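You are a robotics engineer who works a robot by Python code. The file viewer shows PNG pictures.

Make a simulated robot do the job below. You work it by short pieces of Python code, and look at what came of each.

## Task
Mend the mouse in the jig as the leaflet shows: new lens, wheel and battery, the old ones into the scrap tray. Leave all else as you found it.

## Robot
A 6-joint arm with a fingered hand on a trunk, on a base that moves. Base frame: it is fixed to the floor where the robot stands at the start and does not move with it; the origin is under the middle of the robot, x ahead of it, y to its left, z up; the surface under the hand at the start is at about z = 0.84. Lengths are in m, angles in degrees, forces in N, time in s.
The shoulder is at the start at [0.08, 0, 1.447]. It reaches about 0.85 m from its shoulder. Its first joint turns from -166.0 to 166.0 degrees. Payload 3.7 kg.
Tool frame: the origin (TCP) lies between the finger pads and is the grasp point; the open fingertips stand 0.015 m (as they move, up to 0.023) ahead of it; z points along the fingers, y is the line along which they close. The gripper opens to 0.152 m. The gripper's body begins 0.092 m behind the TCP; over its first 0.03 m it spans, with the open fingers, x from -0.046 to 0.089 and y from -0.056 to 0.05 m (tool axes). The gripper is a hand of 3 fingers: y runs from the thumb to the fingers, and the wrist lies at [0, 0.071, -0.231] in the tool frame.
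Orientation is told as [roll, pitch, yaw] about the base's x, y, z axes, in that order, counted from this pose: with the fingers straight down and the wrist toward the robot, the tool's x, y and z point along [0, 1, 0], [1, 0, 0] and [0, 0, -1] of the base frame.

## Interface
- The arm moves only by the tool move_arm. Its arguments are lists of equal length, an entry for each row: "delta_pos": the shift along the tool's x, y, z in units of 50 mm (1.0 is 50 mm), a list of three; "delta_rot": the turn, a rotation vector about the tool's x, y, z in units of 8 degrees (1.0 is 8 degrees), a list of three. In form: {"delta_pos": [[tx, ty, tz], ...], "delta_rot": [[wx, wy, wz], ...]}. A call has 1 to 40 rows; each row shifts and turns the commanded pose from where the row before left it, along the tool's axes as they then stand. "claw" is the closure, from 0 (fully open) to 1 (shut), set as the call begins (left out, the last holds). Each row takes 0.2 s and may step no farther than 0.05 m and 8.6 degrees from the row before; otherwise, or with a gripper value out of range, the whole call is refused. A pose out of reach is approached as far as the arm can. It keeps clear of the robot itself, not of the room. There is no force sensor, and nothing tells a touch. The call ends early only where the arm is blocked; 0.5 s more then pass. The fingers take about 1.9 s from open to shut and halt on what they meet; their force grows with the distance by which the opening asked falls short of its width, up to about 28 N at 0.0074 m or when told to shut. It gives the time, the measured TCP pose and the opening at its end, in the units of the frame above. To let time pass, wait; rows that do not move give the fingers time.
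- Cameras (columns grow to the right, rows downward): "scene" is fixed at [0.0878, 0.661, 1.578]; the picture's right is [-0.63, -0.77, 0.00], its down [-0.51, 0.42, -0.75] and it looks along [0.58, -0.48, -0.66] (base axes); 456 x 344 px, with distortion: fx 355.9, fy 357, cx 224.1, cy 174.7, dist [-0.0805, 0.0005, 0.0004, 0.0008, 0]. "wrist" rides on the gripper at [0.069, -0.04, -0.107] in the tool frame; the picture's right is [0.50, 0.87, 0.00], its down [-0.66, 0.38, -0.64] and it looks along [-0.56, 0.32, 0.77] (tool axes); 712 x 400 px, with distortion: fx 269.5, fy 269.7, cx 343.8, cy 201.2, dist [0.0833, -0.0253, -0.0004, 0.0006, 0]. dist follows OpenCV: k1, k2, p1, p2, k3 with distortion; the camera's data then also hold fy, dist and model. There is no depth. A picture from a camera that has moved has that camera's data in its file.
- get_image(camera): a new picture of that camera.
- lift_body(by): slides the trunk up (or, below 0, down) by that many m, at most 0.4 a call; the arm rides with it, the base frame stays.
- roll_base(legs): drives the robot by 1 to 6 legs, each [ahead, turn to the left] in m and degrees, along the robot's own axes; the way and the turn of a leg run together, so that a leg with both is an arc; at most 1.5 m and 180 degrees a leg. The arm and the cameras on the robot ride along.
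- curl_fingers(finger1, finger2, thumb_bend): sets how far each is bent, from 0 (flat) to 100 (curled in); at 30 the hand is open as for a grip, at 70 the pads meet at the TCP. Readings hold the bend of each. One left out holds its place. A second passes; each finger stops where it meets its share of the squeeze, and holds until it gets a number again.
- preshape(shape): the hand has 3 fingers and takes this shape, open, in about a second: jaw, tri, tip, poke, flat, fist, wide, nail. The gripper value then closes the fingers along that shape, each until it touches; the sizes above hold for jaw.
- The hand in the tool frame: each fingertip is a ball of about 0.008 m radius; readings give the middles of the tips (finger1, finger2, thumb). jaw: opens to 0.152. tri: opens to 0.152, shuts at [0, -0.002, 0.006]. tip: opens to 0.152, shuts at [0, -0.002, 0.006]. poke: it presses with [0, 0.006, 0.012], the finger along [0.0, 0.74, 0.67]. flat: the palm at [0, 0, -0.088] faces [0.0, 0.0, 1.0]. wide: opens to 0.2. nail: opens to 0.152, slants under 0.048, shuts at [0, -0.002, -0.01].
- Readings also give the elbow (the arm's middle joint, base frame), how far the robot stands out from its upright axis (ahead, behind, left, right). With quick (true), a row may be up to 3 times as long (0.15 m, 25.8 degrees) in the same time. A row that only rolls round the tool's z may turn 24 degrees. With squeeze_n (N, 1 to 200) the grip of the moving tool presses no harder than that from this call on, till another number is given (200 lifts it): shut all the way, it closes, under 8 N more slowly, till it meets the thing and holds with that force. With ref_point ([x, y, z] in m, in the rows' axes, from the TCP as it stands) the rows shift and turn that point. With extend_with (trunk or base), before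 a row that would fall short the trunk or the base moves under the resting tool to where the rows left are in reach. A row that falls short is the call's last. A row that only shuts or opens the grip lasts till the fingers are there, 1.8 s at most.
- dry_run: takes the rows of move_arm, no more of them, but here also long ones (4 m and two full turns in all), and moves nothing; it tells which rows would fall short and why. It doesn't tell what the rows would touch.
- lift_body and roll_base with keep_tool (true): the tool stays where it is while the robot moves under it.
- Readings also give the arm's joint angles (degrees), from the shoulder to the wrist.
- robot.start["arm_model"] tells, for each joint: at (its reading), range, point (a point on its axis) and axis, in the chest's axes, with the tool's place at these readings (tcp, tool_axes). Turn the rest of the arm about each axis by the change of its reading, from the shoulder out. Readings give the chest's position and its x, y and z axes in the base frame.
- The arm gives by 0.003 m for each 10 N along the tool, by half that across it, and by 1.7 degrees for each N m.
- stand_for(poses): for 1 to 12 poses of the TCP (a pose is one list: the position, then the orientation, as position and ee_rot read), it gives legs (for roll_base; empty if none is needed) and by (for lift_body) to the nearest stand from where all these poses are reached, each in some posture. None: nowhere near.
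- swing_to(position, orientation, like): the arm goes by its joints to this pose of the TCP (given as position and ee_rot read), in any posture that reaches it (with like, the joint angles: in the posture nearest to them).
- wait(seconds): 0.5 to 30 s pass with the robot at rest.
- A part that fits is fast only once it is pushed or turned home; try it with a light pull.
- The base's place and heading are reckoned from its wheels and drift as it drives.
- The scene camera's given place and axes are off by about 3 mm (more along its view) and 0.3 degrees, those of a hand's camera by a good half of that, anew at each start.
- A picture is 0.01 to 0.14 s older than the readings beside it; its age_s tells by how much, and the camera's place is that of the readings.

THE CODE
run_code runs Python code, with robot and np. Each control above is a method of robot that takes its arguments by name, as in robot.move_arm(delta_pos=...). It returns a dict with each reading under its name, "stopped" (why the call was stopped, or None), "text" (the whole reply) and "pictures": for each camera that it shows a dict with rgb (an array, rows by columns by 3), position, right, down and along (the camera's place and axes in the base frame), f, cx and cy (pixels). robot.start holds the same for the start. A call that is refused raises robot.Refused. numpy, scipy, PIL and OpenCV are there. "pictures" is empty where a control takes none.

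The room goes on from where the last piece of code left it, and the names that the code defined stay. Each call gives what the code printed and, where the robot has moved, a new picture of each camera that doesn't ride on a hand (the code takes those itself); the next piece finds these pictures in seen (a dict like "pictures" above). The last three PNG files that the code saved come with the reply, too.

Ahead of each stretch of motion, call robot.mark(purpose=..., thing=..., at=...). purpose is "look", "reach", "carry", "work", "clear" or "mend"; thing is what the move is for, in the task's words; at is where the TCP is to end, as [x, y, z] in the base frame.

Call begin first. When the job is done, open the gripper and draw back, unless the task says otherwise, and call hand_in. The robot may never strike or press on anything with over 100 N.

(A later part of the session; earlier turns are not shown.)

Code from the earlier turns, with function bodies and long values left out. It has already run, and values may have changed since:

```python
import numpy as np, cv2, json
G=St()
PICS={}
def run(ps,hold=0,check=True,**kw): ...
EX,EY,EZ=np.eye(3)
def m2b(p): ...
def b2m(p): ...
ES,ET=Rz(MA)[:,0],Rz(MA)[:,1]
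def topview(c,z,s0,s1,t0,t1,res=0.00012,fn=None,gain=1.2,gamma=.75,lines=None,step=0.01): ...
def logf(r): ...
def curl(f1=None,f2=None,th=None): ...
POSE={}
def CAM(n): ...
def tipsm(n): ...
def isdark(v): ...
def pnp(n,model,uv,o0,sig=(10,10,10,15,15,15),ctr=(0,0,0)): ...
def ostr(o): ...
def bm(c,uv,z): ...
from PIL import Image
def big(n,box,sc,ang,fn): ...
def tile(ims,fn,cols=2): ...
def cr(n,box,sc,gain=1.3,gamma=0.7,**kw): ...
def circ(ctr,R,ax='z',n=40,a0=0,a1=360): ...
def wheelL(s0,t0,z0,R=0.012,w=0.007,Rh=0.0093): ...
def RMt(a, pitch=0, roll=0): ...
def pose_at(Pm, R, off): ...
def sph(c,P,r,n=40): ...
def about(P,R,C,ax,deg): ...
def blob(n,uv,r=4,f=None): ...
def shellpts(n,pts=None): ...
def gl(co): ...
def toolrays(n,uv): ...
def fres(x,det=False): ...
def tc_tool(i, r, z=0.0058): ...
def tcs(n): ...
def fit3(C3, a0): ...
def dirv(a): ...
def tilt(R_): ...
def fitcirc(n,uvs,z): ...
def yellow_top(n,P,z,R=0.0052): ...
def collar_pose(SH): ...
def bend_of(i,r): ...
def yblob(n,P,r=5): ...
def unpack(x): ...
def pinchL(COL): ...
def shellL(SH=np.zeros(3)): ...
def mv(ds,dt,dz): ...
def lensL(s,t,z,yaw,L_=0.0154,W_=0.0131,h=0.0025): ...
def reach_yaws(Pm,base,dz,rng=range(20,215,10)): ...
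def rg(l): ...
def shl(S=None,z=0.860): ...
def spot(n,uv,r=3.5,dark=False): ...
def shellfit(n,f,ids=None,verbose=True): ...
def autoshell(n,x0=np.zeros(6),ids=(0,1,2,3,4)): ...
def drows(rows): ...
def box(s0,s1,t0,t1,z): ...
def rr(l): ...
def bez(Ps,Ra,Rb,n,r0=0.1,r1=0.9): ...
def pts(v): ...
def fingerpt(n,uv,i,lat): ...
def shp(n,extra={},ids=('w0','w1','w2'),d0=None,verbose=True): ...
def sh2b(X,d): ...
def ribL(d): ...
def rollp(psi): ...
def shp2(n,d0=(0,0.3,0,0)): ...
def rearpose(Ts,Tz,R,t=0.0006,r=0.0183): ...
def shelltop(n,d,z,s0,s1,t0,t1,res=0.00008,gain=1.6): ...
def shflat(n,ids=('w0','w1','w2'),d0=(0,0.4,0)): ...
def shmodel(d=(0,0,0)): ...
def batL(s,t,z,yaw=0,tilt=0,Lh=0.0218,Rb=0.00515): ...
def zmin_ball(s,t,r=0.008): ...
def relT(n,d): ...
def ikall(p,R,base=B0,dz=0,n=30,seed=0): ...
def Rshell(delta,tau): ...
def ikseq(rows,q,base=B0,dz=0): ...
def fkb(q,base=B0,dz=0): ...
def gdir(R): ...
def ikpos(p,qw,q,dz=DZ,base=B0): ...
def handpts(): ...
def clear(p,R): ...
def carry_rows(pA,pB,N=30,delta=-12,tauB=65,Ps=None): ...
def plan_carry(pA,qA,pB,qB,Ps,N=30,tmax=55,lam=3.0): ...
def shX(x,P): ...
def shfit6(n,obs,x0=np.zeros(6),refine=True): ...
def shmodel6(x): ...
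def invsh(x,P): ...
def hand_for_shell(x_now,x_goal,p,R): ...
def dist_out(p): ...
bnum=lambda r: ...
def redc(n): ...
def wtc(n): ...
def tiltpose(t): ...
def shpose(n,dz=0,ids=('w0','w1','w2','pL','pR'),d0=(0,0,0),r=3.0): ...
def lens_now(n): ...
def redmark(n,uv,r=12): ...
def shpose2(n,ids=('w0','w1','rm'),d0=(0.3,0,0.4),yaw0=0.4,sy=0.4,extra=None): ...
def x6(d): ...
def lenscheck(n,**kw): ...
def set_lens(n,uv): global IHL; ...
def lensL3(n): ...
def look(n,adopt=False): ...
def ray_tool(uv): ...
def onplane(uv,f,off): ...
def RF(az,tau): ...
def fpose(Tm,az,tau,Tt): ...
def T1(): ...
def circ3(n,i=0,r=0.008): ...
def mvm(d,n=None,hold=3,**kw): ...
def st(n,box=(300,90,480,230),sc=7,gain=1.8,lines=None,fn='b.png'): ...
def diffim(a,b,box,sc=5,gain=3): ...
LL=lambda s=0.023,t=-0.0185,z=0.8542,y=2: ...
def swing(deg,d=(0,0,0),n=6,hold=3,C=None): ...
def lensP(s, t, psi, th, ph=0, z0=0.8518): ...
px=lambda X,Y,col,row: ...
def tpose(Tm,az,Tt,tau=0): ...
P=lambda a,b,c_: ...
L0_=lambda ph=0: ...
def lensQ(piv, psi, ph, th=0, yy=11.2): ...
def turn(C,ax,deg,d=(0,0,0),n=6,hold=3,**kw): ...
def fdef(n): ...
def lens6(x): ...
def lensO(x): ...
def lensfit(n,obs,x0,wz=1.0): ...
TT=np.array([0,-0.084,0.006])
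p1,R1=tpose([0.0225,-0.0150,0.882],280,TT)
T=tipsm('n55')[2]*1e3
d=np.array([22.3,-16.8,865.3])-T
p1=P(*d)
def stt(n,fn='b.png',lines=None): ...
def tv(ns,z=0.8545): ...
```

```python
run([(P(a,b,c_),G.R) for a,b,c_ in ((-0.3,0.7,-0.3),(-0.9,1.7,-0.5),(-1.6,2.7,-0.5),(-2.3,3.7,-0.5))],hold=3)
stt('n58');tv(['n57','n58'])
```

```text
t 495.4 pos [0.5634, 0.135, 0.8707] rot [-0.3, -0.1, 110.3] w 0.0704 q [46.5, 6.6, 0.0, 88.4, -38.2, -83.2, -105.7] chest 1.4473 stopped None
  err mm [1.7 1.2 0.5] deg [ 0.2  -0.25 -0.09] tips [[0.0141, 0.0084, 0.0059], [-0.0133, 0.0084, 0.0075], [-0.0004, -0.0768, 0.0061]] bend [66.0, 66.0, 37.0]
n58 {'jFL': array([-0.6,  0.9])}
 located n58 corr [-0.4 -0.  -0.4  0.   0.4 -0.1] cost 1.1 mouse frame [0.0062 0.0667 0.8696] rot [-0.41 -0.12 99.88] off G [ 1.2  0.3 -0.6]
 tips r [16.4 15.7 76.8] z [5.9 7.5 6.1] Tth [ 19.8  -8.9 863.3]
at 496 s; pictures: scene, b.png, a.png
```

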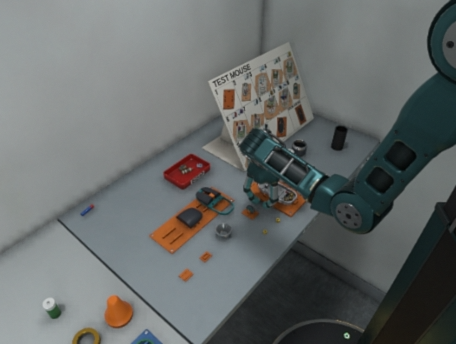

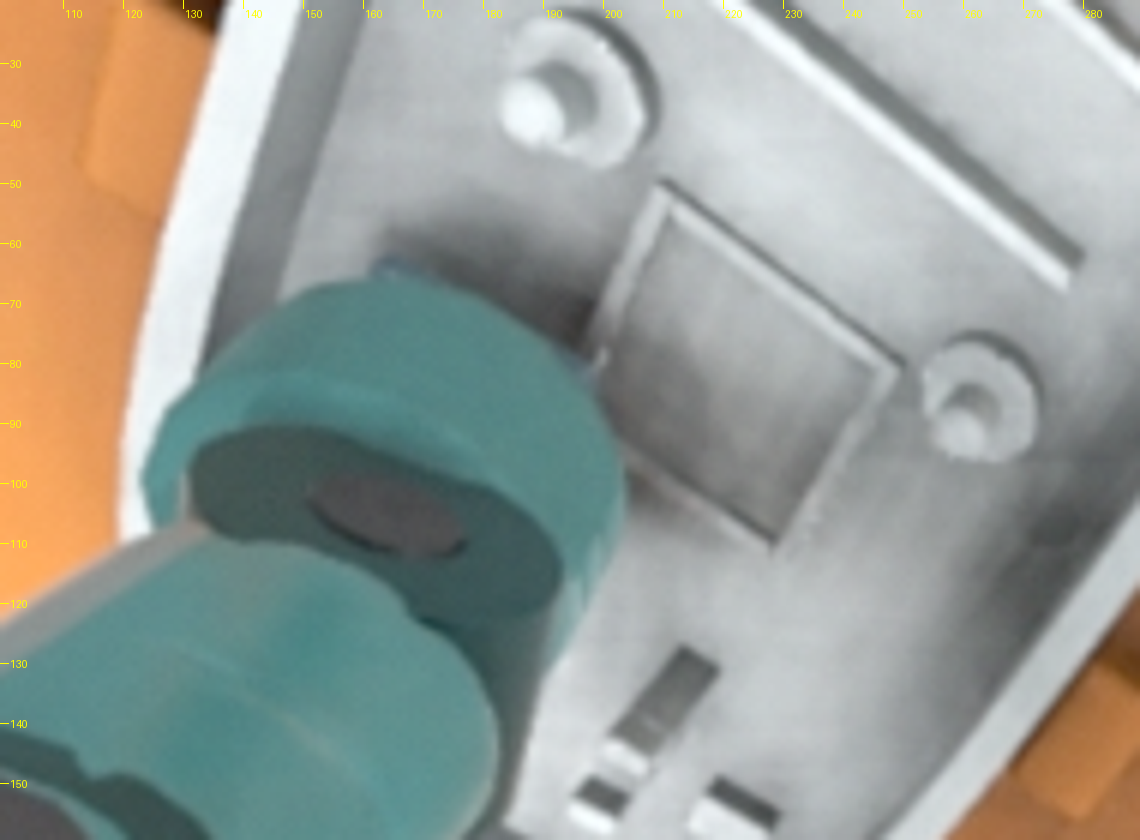

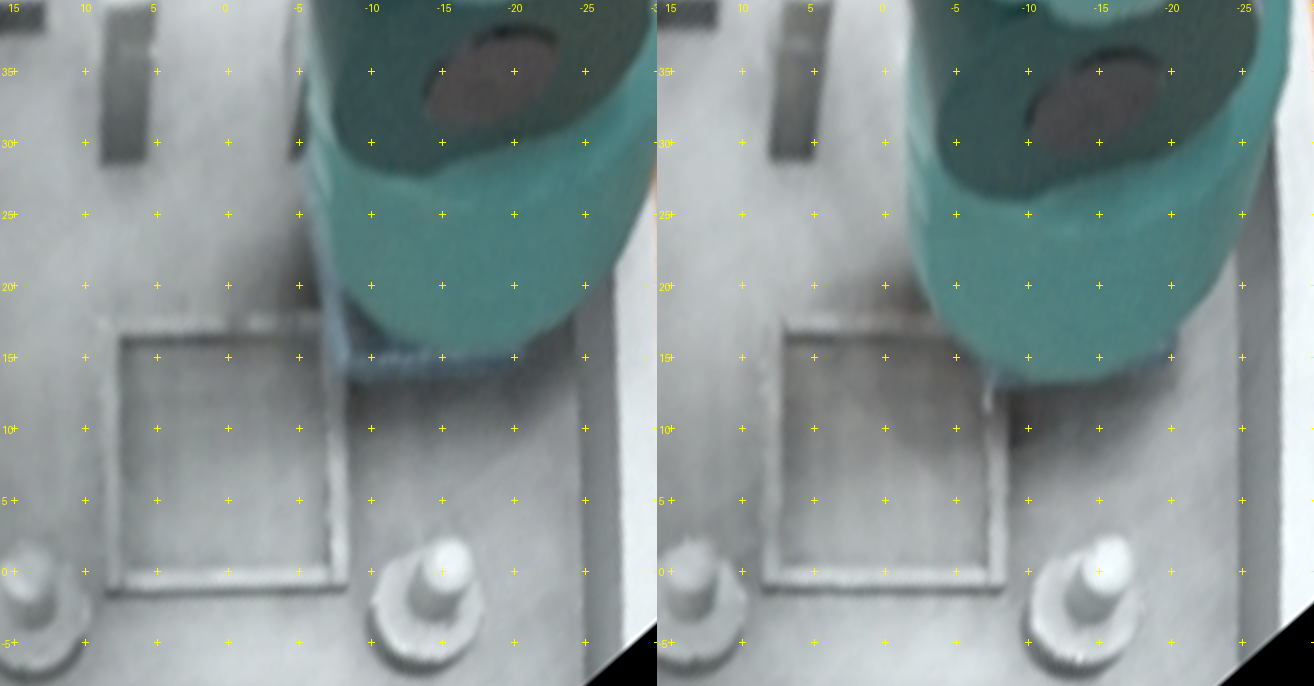

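```python
run([(P(a,b,c_),G.R) for a,b,c_ in ((0,0,2.5),(0.5,1.5,5),(1.2,4.5,6.5))],hold=1)
curl(66,66,32);G.last=robot.wait(seconds=0.5);logf(G.last)
stt('n59');tv(['n59'])
```

```text
t 496.6 pos [0.5629, 0.1386, 0.8769] rot [-0.4, -0.2, 110.3] w 0.0704 q [45.8, 6.6, 0.0, 89.7, -38.3, -84.7, -105.9] chest 1.4473 stopped None
  err mm [0.8 0.1 0.2] deg [ 0.33 -0.31 -0.09] tips [[0.0141, 0.0084, 0.0059], [-0.0133, 0.0084, 0.0075], [-0.0004, -0.0768, 0.0061]] bend [66.0, 66.0, 37.0]
t 497.4 pos [0.5629, 0.1384, 0.8768] rot [-0.4, -0.2, 110.3] w 0.0778 q [45.8, 6.6, 0.0, 89.7, -38.2, -84.7, -105.9] chest 1.4473 stopped None
  err mm [ 0.8 -0.1  0.1] deg [ 0.33 -0.31 -0.09] tips [[0.0141, 0.0084, 0.0059], [-0.0133, 0.0084, 0.0075], [0.0005, -0.0838, 0.006]] bend [66.0, 66.0, 34.0]
[(66.0, np.float64(0.0164), 0.0059), (66.0, np.float64(0.0157), 0.0075), (34.0, np.float64(0.0838), 0.006)]
[(66.0, np.float64(0.0164), 0.0059), (66.0, np.float64(0.0157), 0.0075), (33.0, np.float64(0.0838), 0.006)]
n59 {'jFR': array([3.1, 0.8]), 'jFL': array([1. , 0.9])}
 located n59 corr [-0.1 -0.9  0.3 -1.6 -0.4  0.4] cost 5.5 mouse frame [0.0063 0.0706 0.8763] rot [-0.35 -0.08 99.95] off G [ 0.2 -0.5 -0.4]
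 tips r [16.4 15.7 83.8] z [5.9 7.5 6. ] Tth [ 20.3 -12.  870.2]
at 498 s; pictures: scene, b.png, a.png
```

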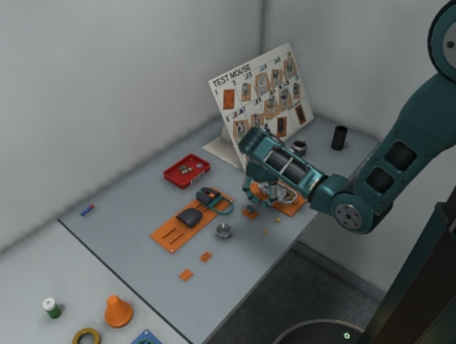

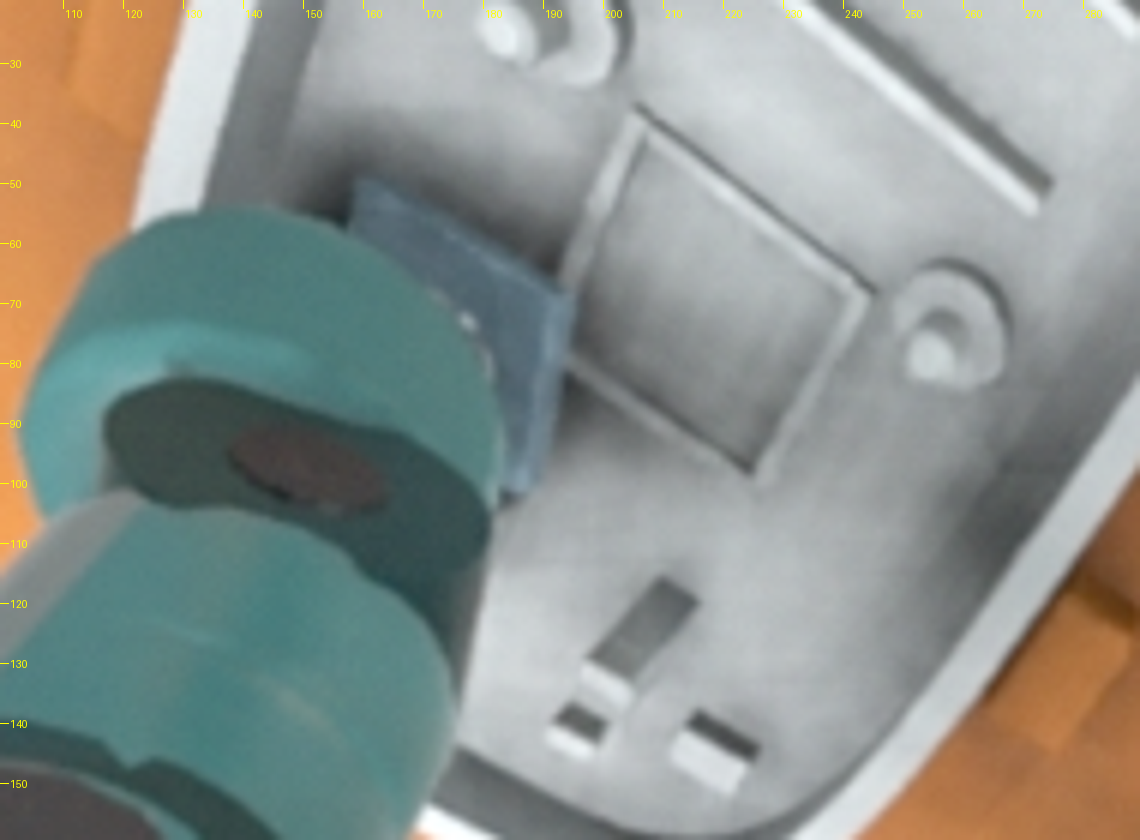

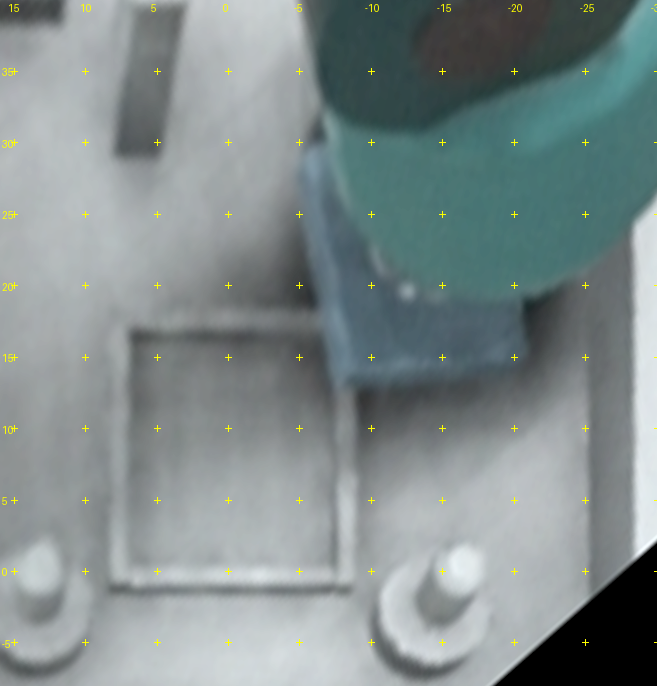

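```python
curl(66,66,30);G.last=robot.wait(seconds=0.5);logf(G.last)
T=b2m(POSE['n59'][0]+POSE['n59'][1]@np.array(G.last['fingertips'][2]))*1e3
d=np.array([21.0,-12.8,862.2])-T;print(d)
p1=P(*d)
run(bez([G.p,p1+0.005*EZ,p1+0.002*EZ,p1],G.R,G.R,4),hold=2)
stt('n60',fn=None)
run([(P(-3.2*k/5,4.5*k/5,0),G.R) for k in range(1,6)],hold=3)
stt('n61');tv(['n60','n61'])
```

```text
t 498.8 pos [0.5629, 0.1385, 0.8768] rot [-0.4, -0.2, 110.3] w 0.0824 q [45.8, 6.6, 0.0, 89.7, -38.2, -84.7, -105.9] chest 1.4473 stopped None
  err mm [0.8 0.  0.1] deg [ 0.33 -0.31 -0.09] tips [[0.0141, 0.0084, 0.0059], [-0.0133, 0.0084, 0.0075], [0.0, -0.0881, 0.0055]] bend [66.0, 66.0, 30.0]
[(66.0, np.float64(0.0164), 0.0059), (66.0, np.float64(0.0157), 0.0075), (30.0, np.float64(0.0881), 0.0055)]
[(66.0, np.float64(0.0164), 0.0059), (66.0, np.float64(0.0157), 0.0075), (30.0, np.float64(0.0881), 0.0055)]
[-0.5689  3.3988 -8.4886]
t 501.0 pos [0.5628, 0.1422, 0.8675] rot [-0.4, -0.2, 110.3] w 0.0848 q [45.1, 6.6, 0.0, 87.9, -38.5, -83.7, -104.2] chest 1.4473 stopped None
  err mm [ 1.9  0.5 -0.7] deg [ 0.33 -0.31 -0.09] tips [[0.0141, 0.0084, 0.0059], [-0.0133, 0.0084, 0.0075], [0.0002, -0.0913, 0.0046]] bend [66.0, 66.0, 30.0]
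n60 {'jFR': array([0.2, 0.9]), 'jFL': array([-0.9,  0.9]), 'r1': array([-0.7,  0.6])}
 located n60 corr [-0.8 -0.1  0.  -1.1 -0.1  0.5] cost 3.6 mouse frame [0.0061 0.0746 0.8678] rot [-0.43 -0.06 99.95] off G [ 0.4  0.1 -0.4]
 tips r [16.4 15.7 91.3] z [5.9 7.5 4.6] Tth [ 21.7 -15.4 863.1]
t 503.5 pos [0.5582, 0.145, 0.8675] rot [-0.4, -0.1, 110.3] w 0.0847 q [44.5, 6.0, 0.0, 88.7, -38.7, -84.1, -103.9] chest 1.4473 stopped None
  err mm [ 1.2 -0.6 -0.7] deg [ 0.23 -0.34 -0.09] tips [[0.0141, 0.0084, 0.0059], [-0.0133, 0.0084, 0.0075], [0.0002, -0.0913, 0.0046]] bend [66.0, 66.0, 30.0]
n61 {'jFR': array([ 0.6, -0.4]), 'jFL': array([-0.1,  0.1])}
 located n61 corr [-0.  -0.1  0.1 -1.  -0.2  0.7] cost 1.7 mouse frame [0.0028 0.078  0.868 ] rot [-0.44  0.   99.91] off G [ 0.5 -1.  -0.2]
 tips r [16.4 15.7 91.3] z [5.9 7.5 4.6] Tth [ 18.3 -12.  863.4]
at 504 s; pictures: scene, b.png, a.png
```

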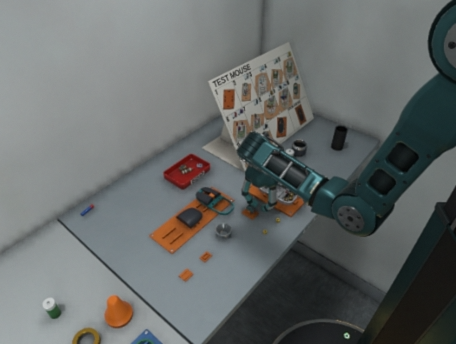

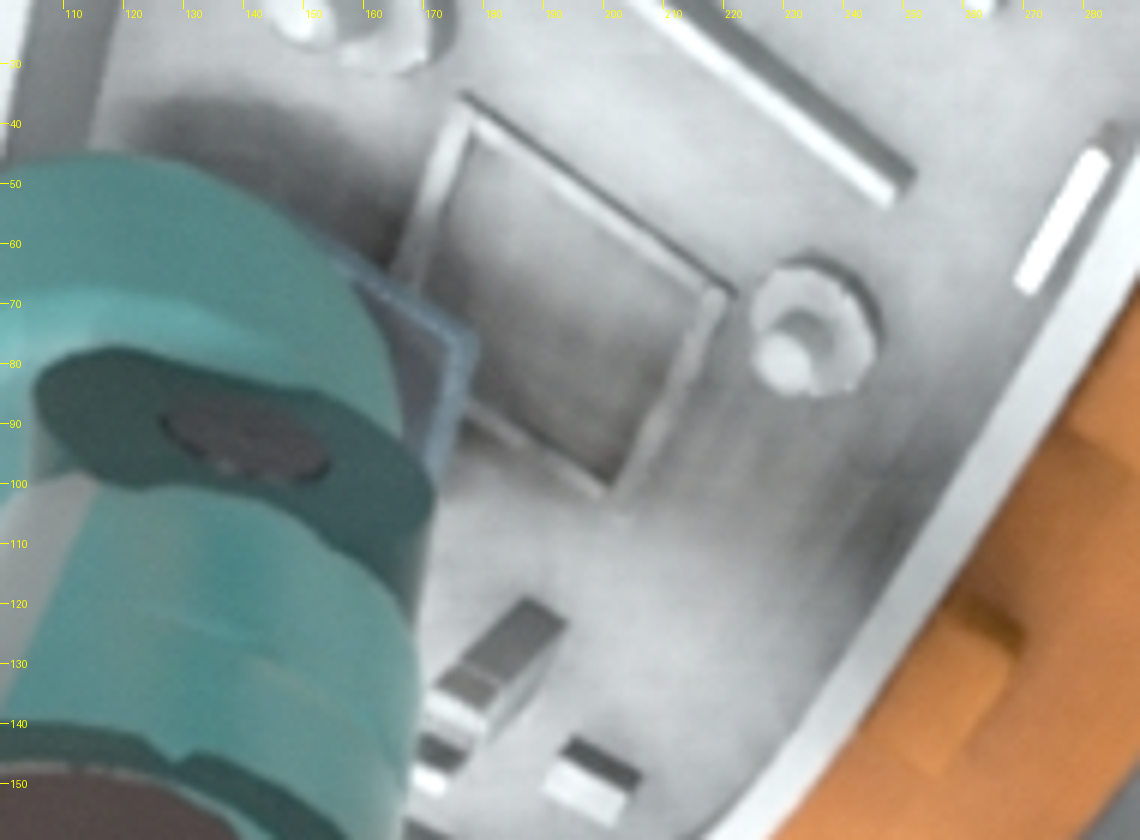

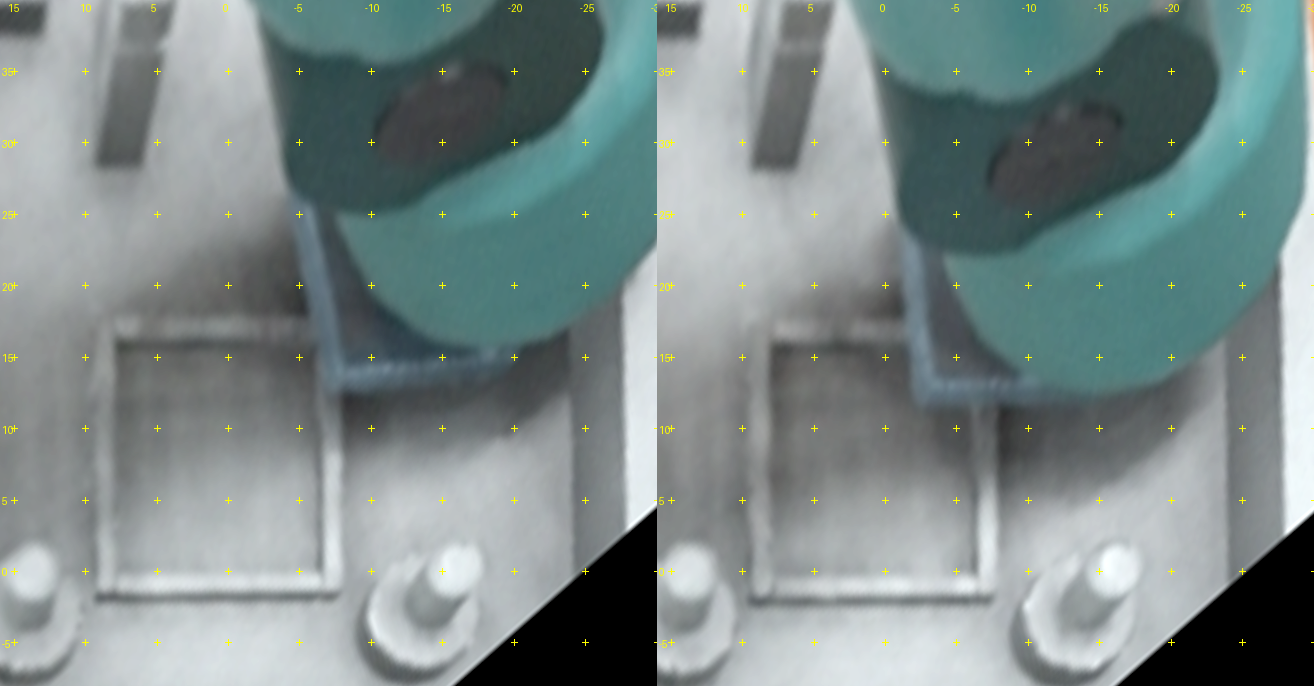

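```python
run([(P(-7.0*k/6,4.5*k/6,0),G.R) for k in range(1,7)],hold=3)
stt('n62');tv(['n61','n62'])
```

```text
t 506.2 pos [0.5486, 0.1498, 0.8682] rot [-0.3, 0.1, 110.3] w 0.0837 q [43.8, 4.7, 0.0, 90.3, -38.8, -84.9, -103.6] chest 1.4473 stopped None
  err mm [-0.7  1.1 -0. ] deg [ 0.01 -0.32 -0.09] tips [[0.0141, 0.0084, 0.0059], [-0.0138, 0.0072, 0.0047], [-0.0004, -0.0902, 0.0059]] bend [66.0, 66.0, 31.0]
n62 {'jFL': array([2.2, 1. ]), 'r1': array([1.7, 0.3])}
 located n62 corr [ 0.3 -1.2  0.1  0.2 -0.1 -0.9] cost 4.3 mouse frame [-0.0046  0.0827  0.8682] rot [-0.34  0.01 99.9 ] off G [ 0.1 -0.8  0. ]
 tips r [16.4 15.6 90.2] z [5.9 4.7 5.9] Tth [ 11.4  -6.1 862.3]
at 506 s; pictures: scene, b.png, a.png
```

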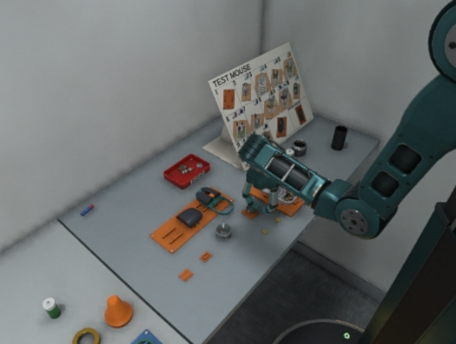

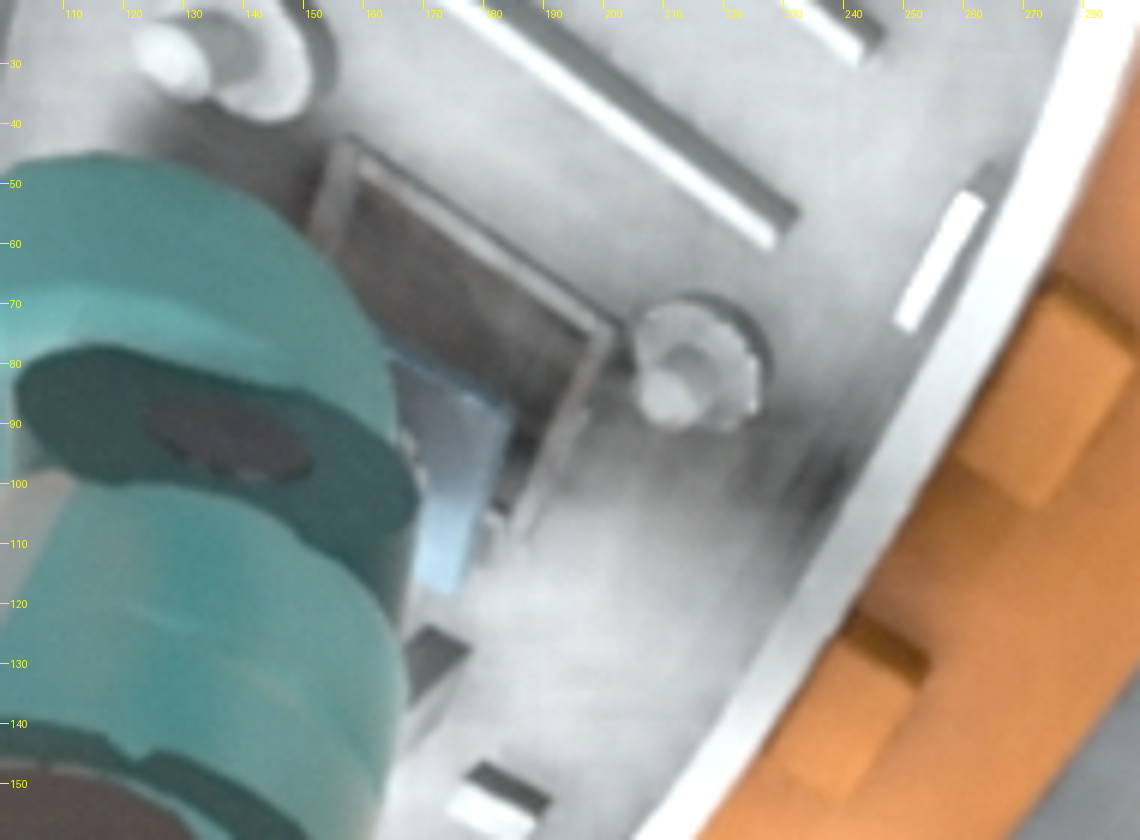

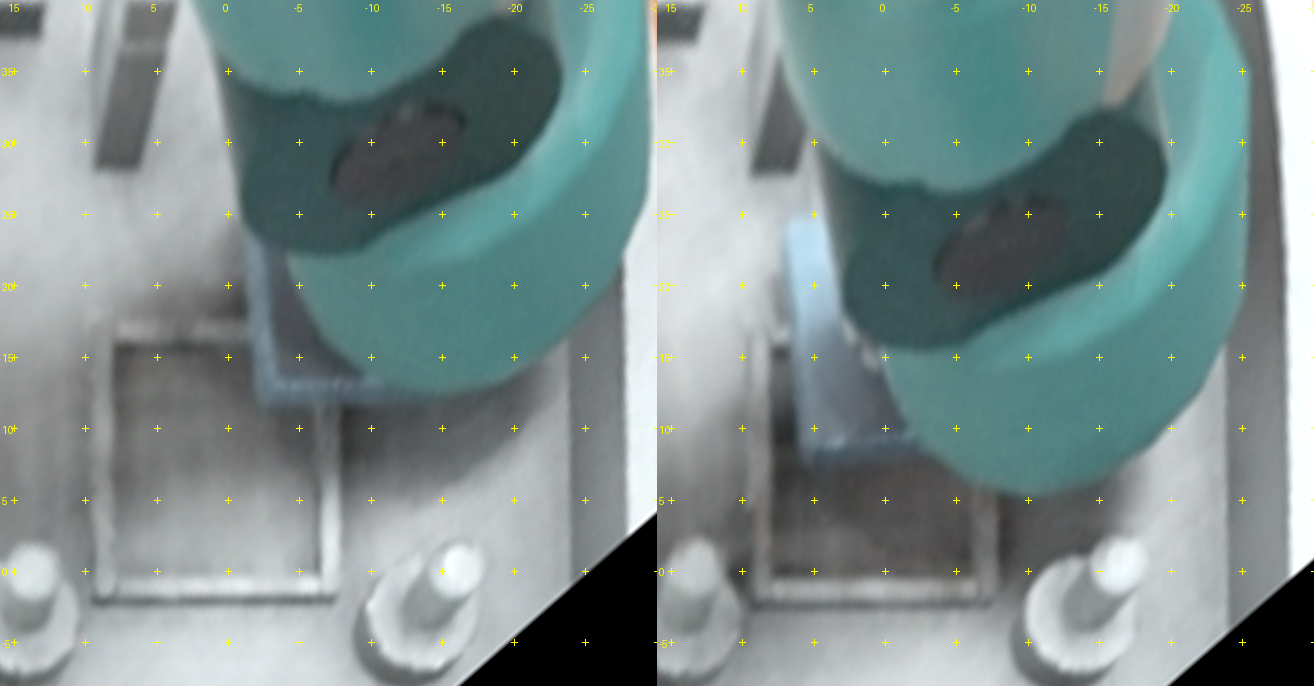

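```python
run([(P(a,b,c_),G.R) for a,b,c_ in ((0,0,2.5),(1,0.5,5),(4,1.5,6),(6.5,2.0,6))],hold=2)
stt('n63');tv(['n63'],0.8558)
```

```text
t 508.8 pos [0.5546, 0.1535, 0.8739] rot [-0.3, 0.0, 110.3] w 0.0828 q [43.2, 5.6, 0.0, 90.4, -38.7, -86.1, -103.8] chest 1.4473 stopped None
  err mm [-0.7  1.6 -0.3] deg [ 0.1  -0.28 -0.09] tips [[0.0141, 0.0084, 0.0059], [-0.0144, 0.0082, 0.006], [-0.0002, -0.0896, 0.0042]] bend [66.0, 66.0, 31.0]
n63 {'jFR': array([2.9, 0.3]), 'jFL': array([1.2, 0.3]), 'r1': array([1., 0.])}
 located n63 corr [ 0.2 -0.6  0.3 -1.1 -0.4  0. ] cost 3.0 mouse frame [0.0017 0.0861 0.8739] rot [-0.38 -0.01 99.92] off G [-0.3  0.6 -0.3]
 tips r [16.4 16.6 89.6] z [5.9 6.  4.2] Tth [ 17.4  -2.1 869.7]
at 509 s; pictures: scene, b.png, a.png
```

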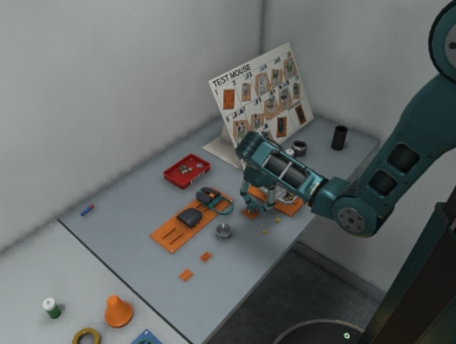

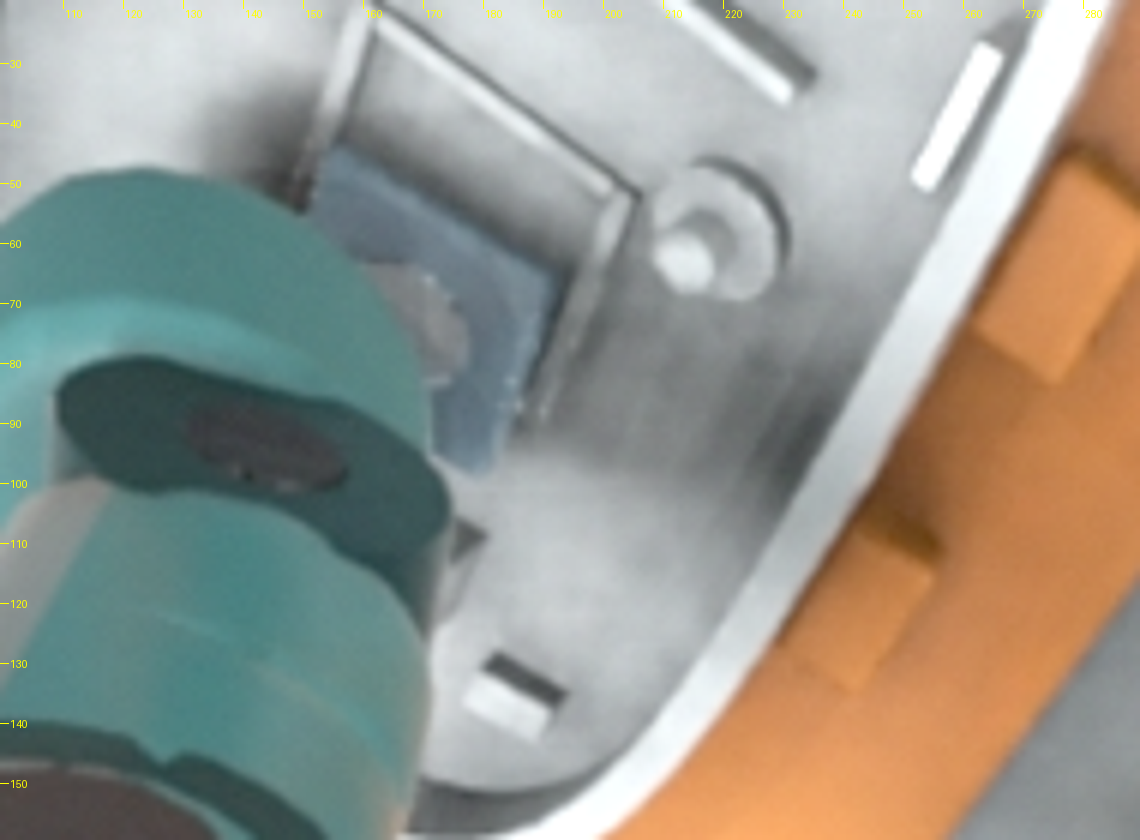

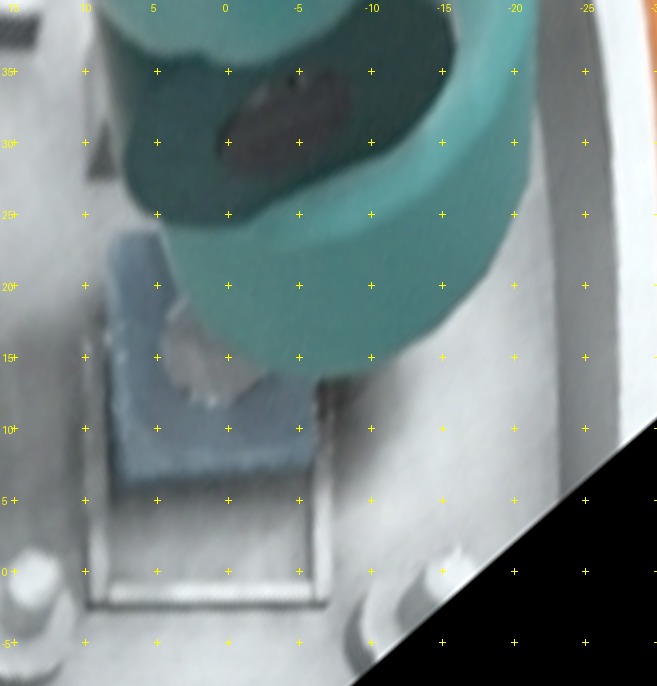

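```python
T=tipsm('n63')[2]*1e3
d=np.array([16.6,-0.6,862.8])-T;print(d)
p1=P(*d)
robot.mark(purpose='mend',thing='new lens',at=(p1-0.0085*ES).tolist())
run(bez([G.p,p1+0.004*EZ,p1+0.002*EZ,p1],G.R,G.R,3),hold=2)
stt('n64',fn=None)
run([(P(-5.0*k/5,0,-0.4*k/5),G.R) for k in range(1,6)],hold=3)
stt('n65');tv(['n64','n65'])
```

```text
[-0.816   1.4695 -6.9249]
t 510.3 pos [0.5568, 0.1514, 0.87] rot [-0.5, 0.0, 110.1] w 0.0842 q [43.3, 5.8, 0.0, 89.1, -38.9, -85.1, -102.9] chest 1.4481 stopped None
  err mm [ 2.6 -1.8  2.7] deg [ 0.17 -0.47 -0.29] tips [[0.0141, 0.0084, 0.0059], [-0.0142, 0.008, 0.0071], [-0.0005, -0.0911, 0.0044]] bend [66.0, 66.0, 30.0]
n64 {'jFR': array([0. , 0.6]), 'jFL': array([-0.3,  0.9]), 'r1': array([-0.1,  0.7])}
 located n64 corr [-0.2 -0.2 -0.3 -0.8  0.2  0.3] cost 1.6 mouse frame [0.0023 0.0843 0.8692] rot [-0.52  0.04 99.79] off G [ 1.6 -2.4  1.9]
 tips r [16.4 16.3 91.1] z [5.9 7.1 4.4] Tth [ 18.3  -5.4 864.8]
t 512.4 pos [0.5548, 0.1508, 0.8683] rot [-0.8, 0.1, 109.9] w 0.0837 q [43.2, 5.1, 0.0, 89.9, -39.0, -85.0, -102.5] chest 1.4479 stopped None
  err mm [ 5.5 -1.5  1.4] deg [ 0.18 -0.79 -0.49] tips [[0.0141, 0.0084, 0.0059], [-0.0112, 0.0062, 0.0073], [-0.0007, -0.09, 0.0044]] bend [66.0, 67.0, 30.0]
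n65 {'jFR': array([1.5, 1.3]), 'jFL': array([-0.2,  0.5])}
 located n65 corr [-0.7 -0.3  0.3 -0.7 -0.2 -0.6] cost 2.9 mouse frame [-0.0004  0.0853  0.867 ] rot [-0.68  0.18 99.58] off G [ 3.7 -1.1  0.1]
 tips r [16.4 12.8 90. ] z [5.9 7.3 4.4] Tth [ 15.3  -3.4 862.9]
at 513 s; pictures: scene, b.png, a.png
```

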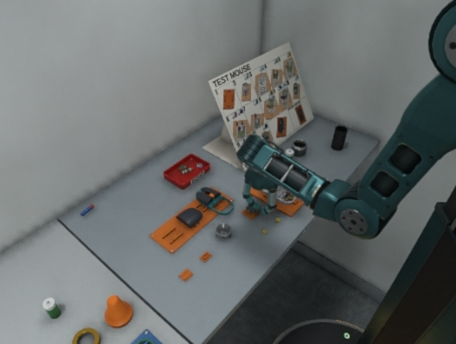

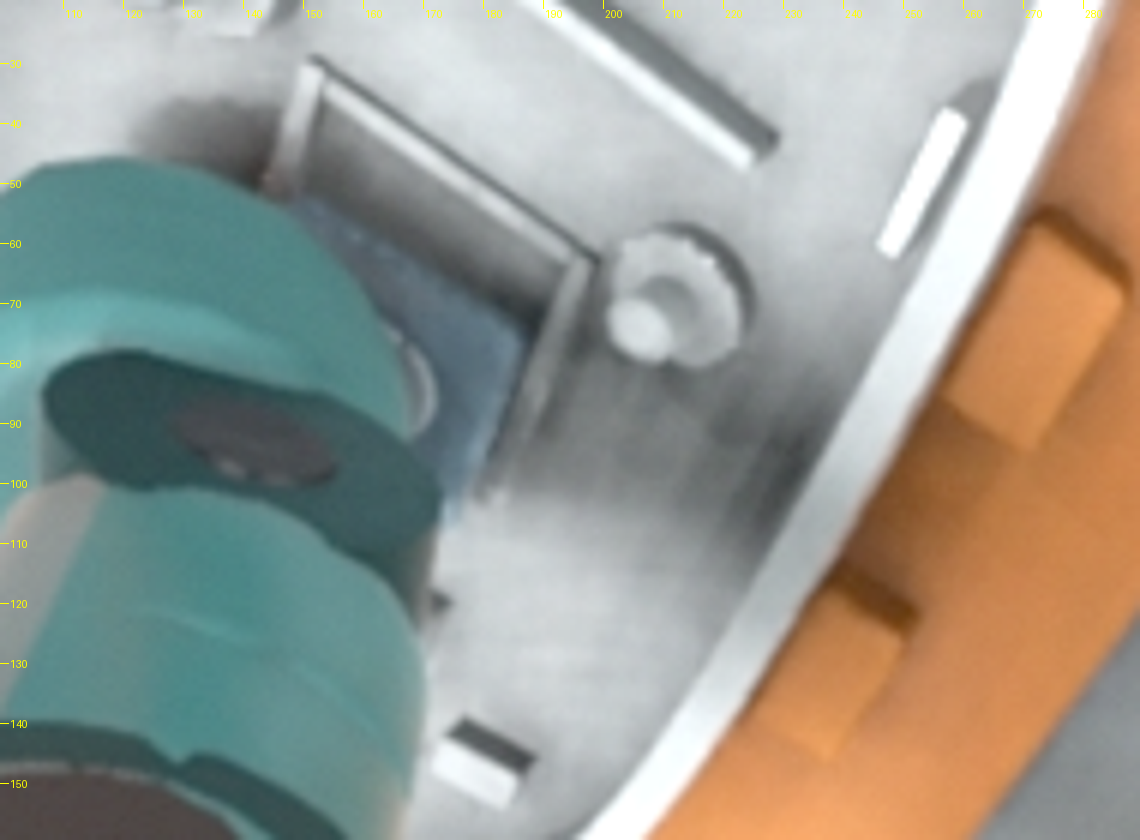

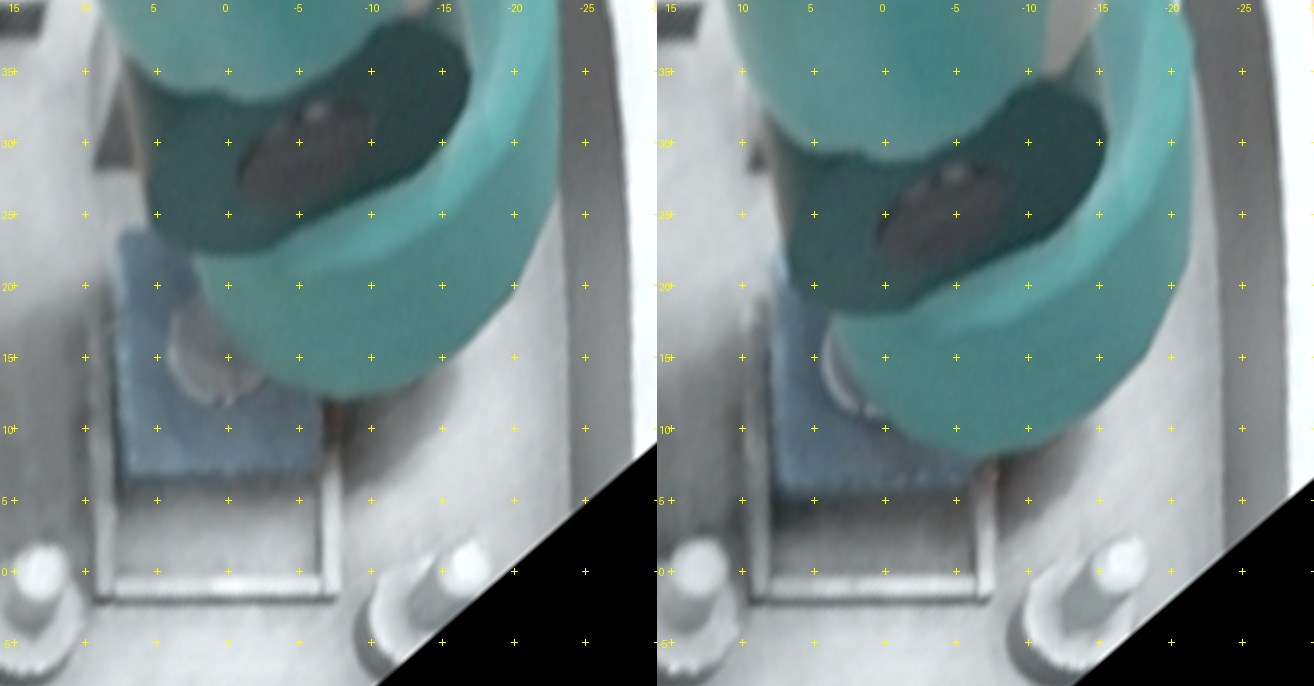

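```python
robot.mark(purpose='mend',thing='new wheel',at=P(4,-3,16).tolist())
run([(P(a,b,c_),G.R) for a,b,c_ in ((2.5,-1,3),(4,-2,8),(4,-3,16))],hold=3)
stt('n66')
Image.fromarray(PICS['n66']['rgb']).resize((1424,800),Image.LANCZOS).save('a.png')
tile([cr(n,(300,130,440,260),5,gain=1.6) for n in ('n59','n63','n65','n66')],'c.png',2)
```

```text
t 514.2 pos [0.5545, 0.1498, 0.8824] rot [-0.3, 0.0, 110.3] w 0.0824 q [43.8, 5.4, 0.0, 92.6, -38.5, -87.2, -105.4] chest 1.4473 stopped None
  err mm [ 0.7 -0.2 -0.5] deg [ 0.1  -0.28 -0.09] tips [[0.0141, 0.0084, 0.0059], [-0.0135, 0.0083, 0.0056], [0.0004, -0.087, 0.0045]] bend [66.0, 66.0, 31.0]
n66 {'jFR': array([1.3, 0.3]), 'jFL': array([0.1, 0.3]), 'r1': array([0.1, 0. ])}
 located n66 corr [-0.2 -0.3  0.3 -0.9 -0.3  0.1] cost 1.9 mouse frame [0.0005 0.0832 0.8822] rot [-0.38 -0.01 99.96] off G [ 0.5 -0.8 -0.7]
 tips r [16.4 15.8 87. ] z [5.9 5.6 4.5] Tth [ 15.2  -2.6 877.7]
at 514 s; pictures: scene, b.png, a.png, c.png
```

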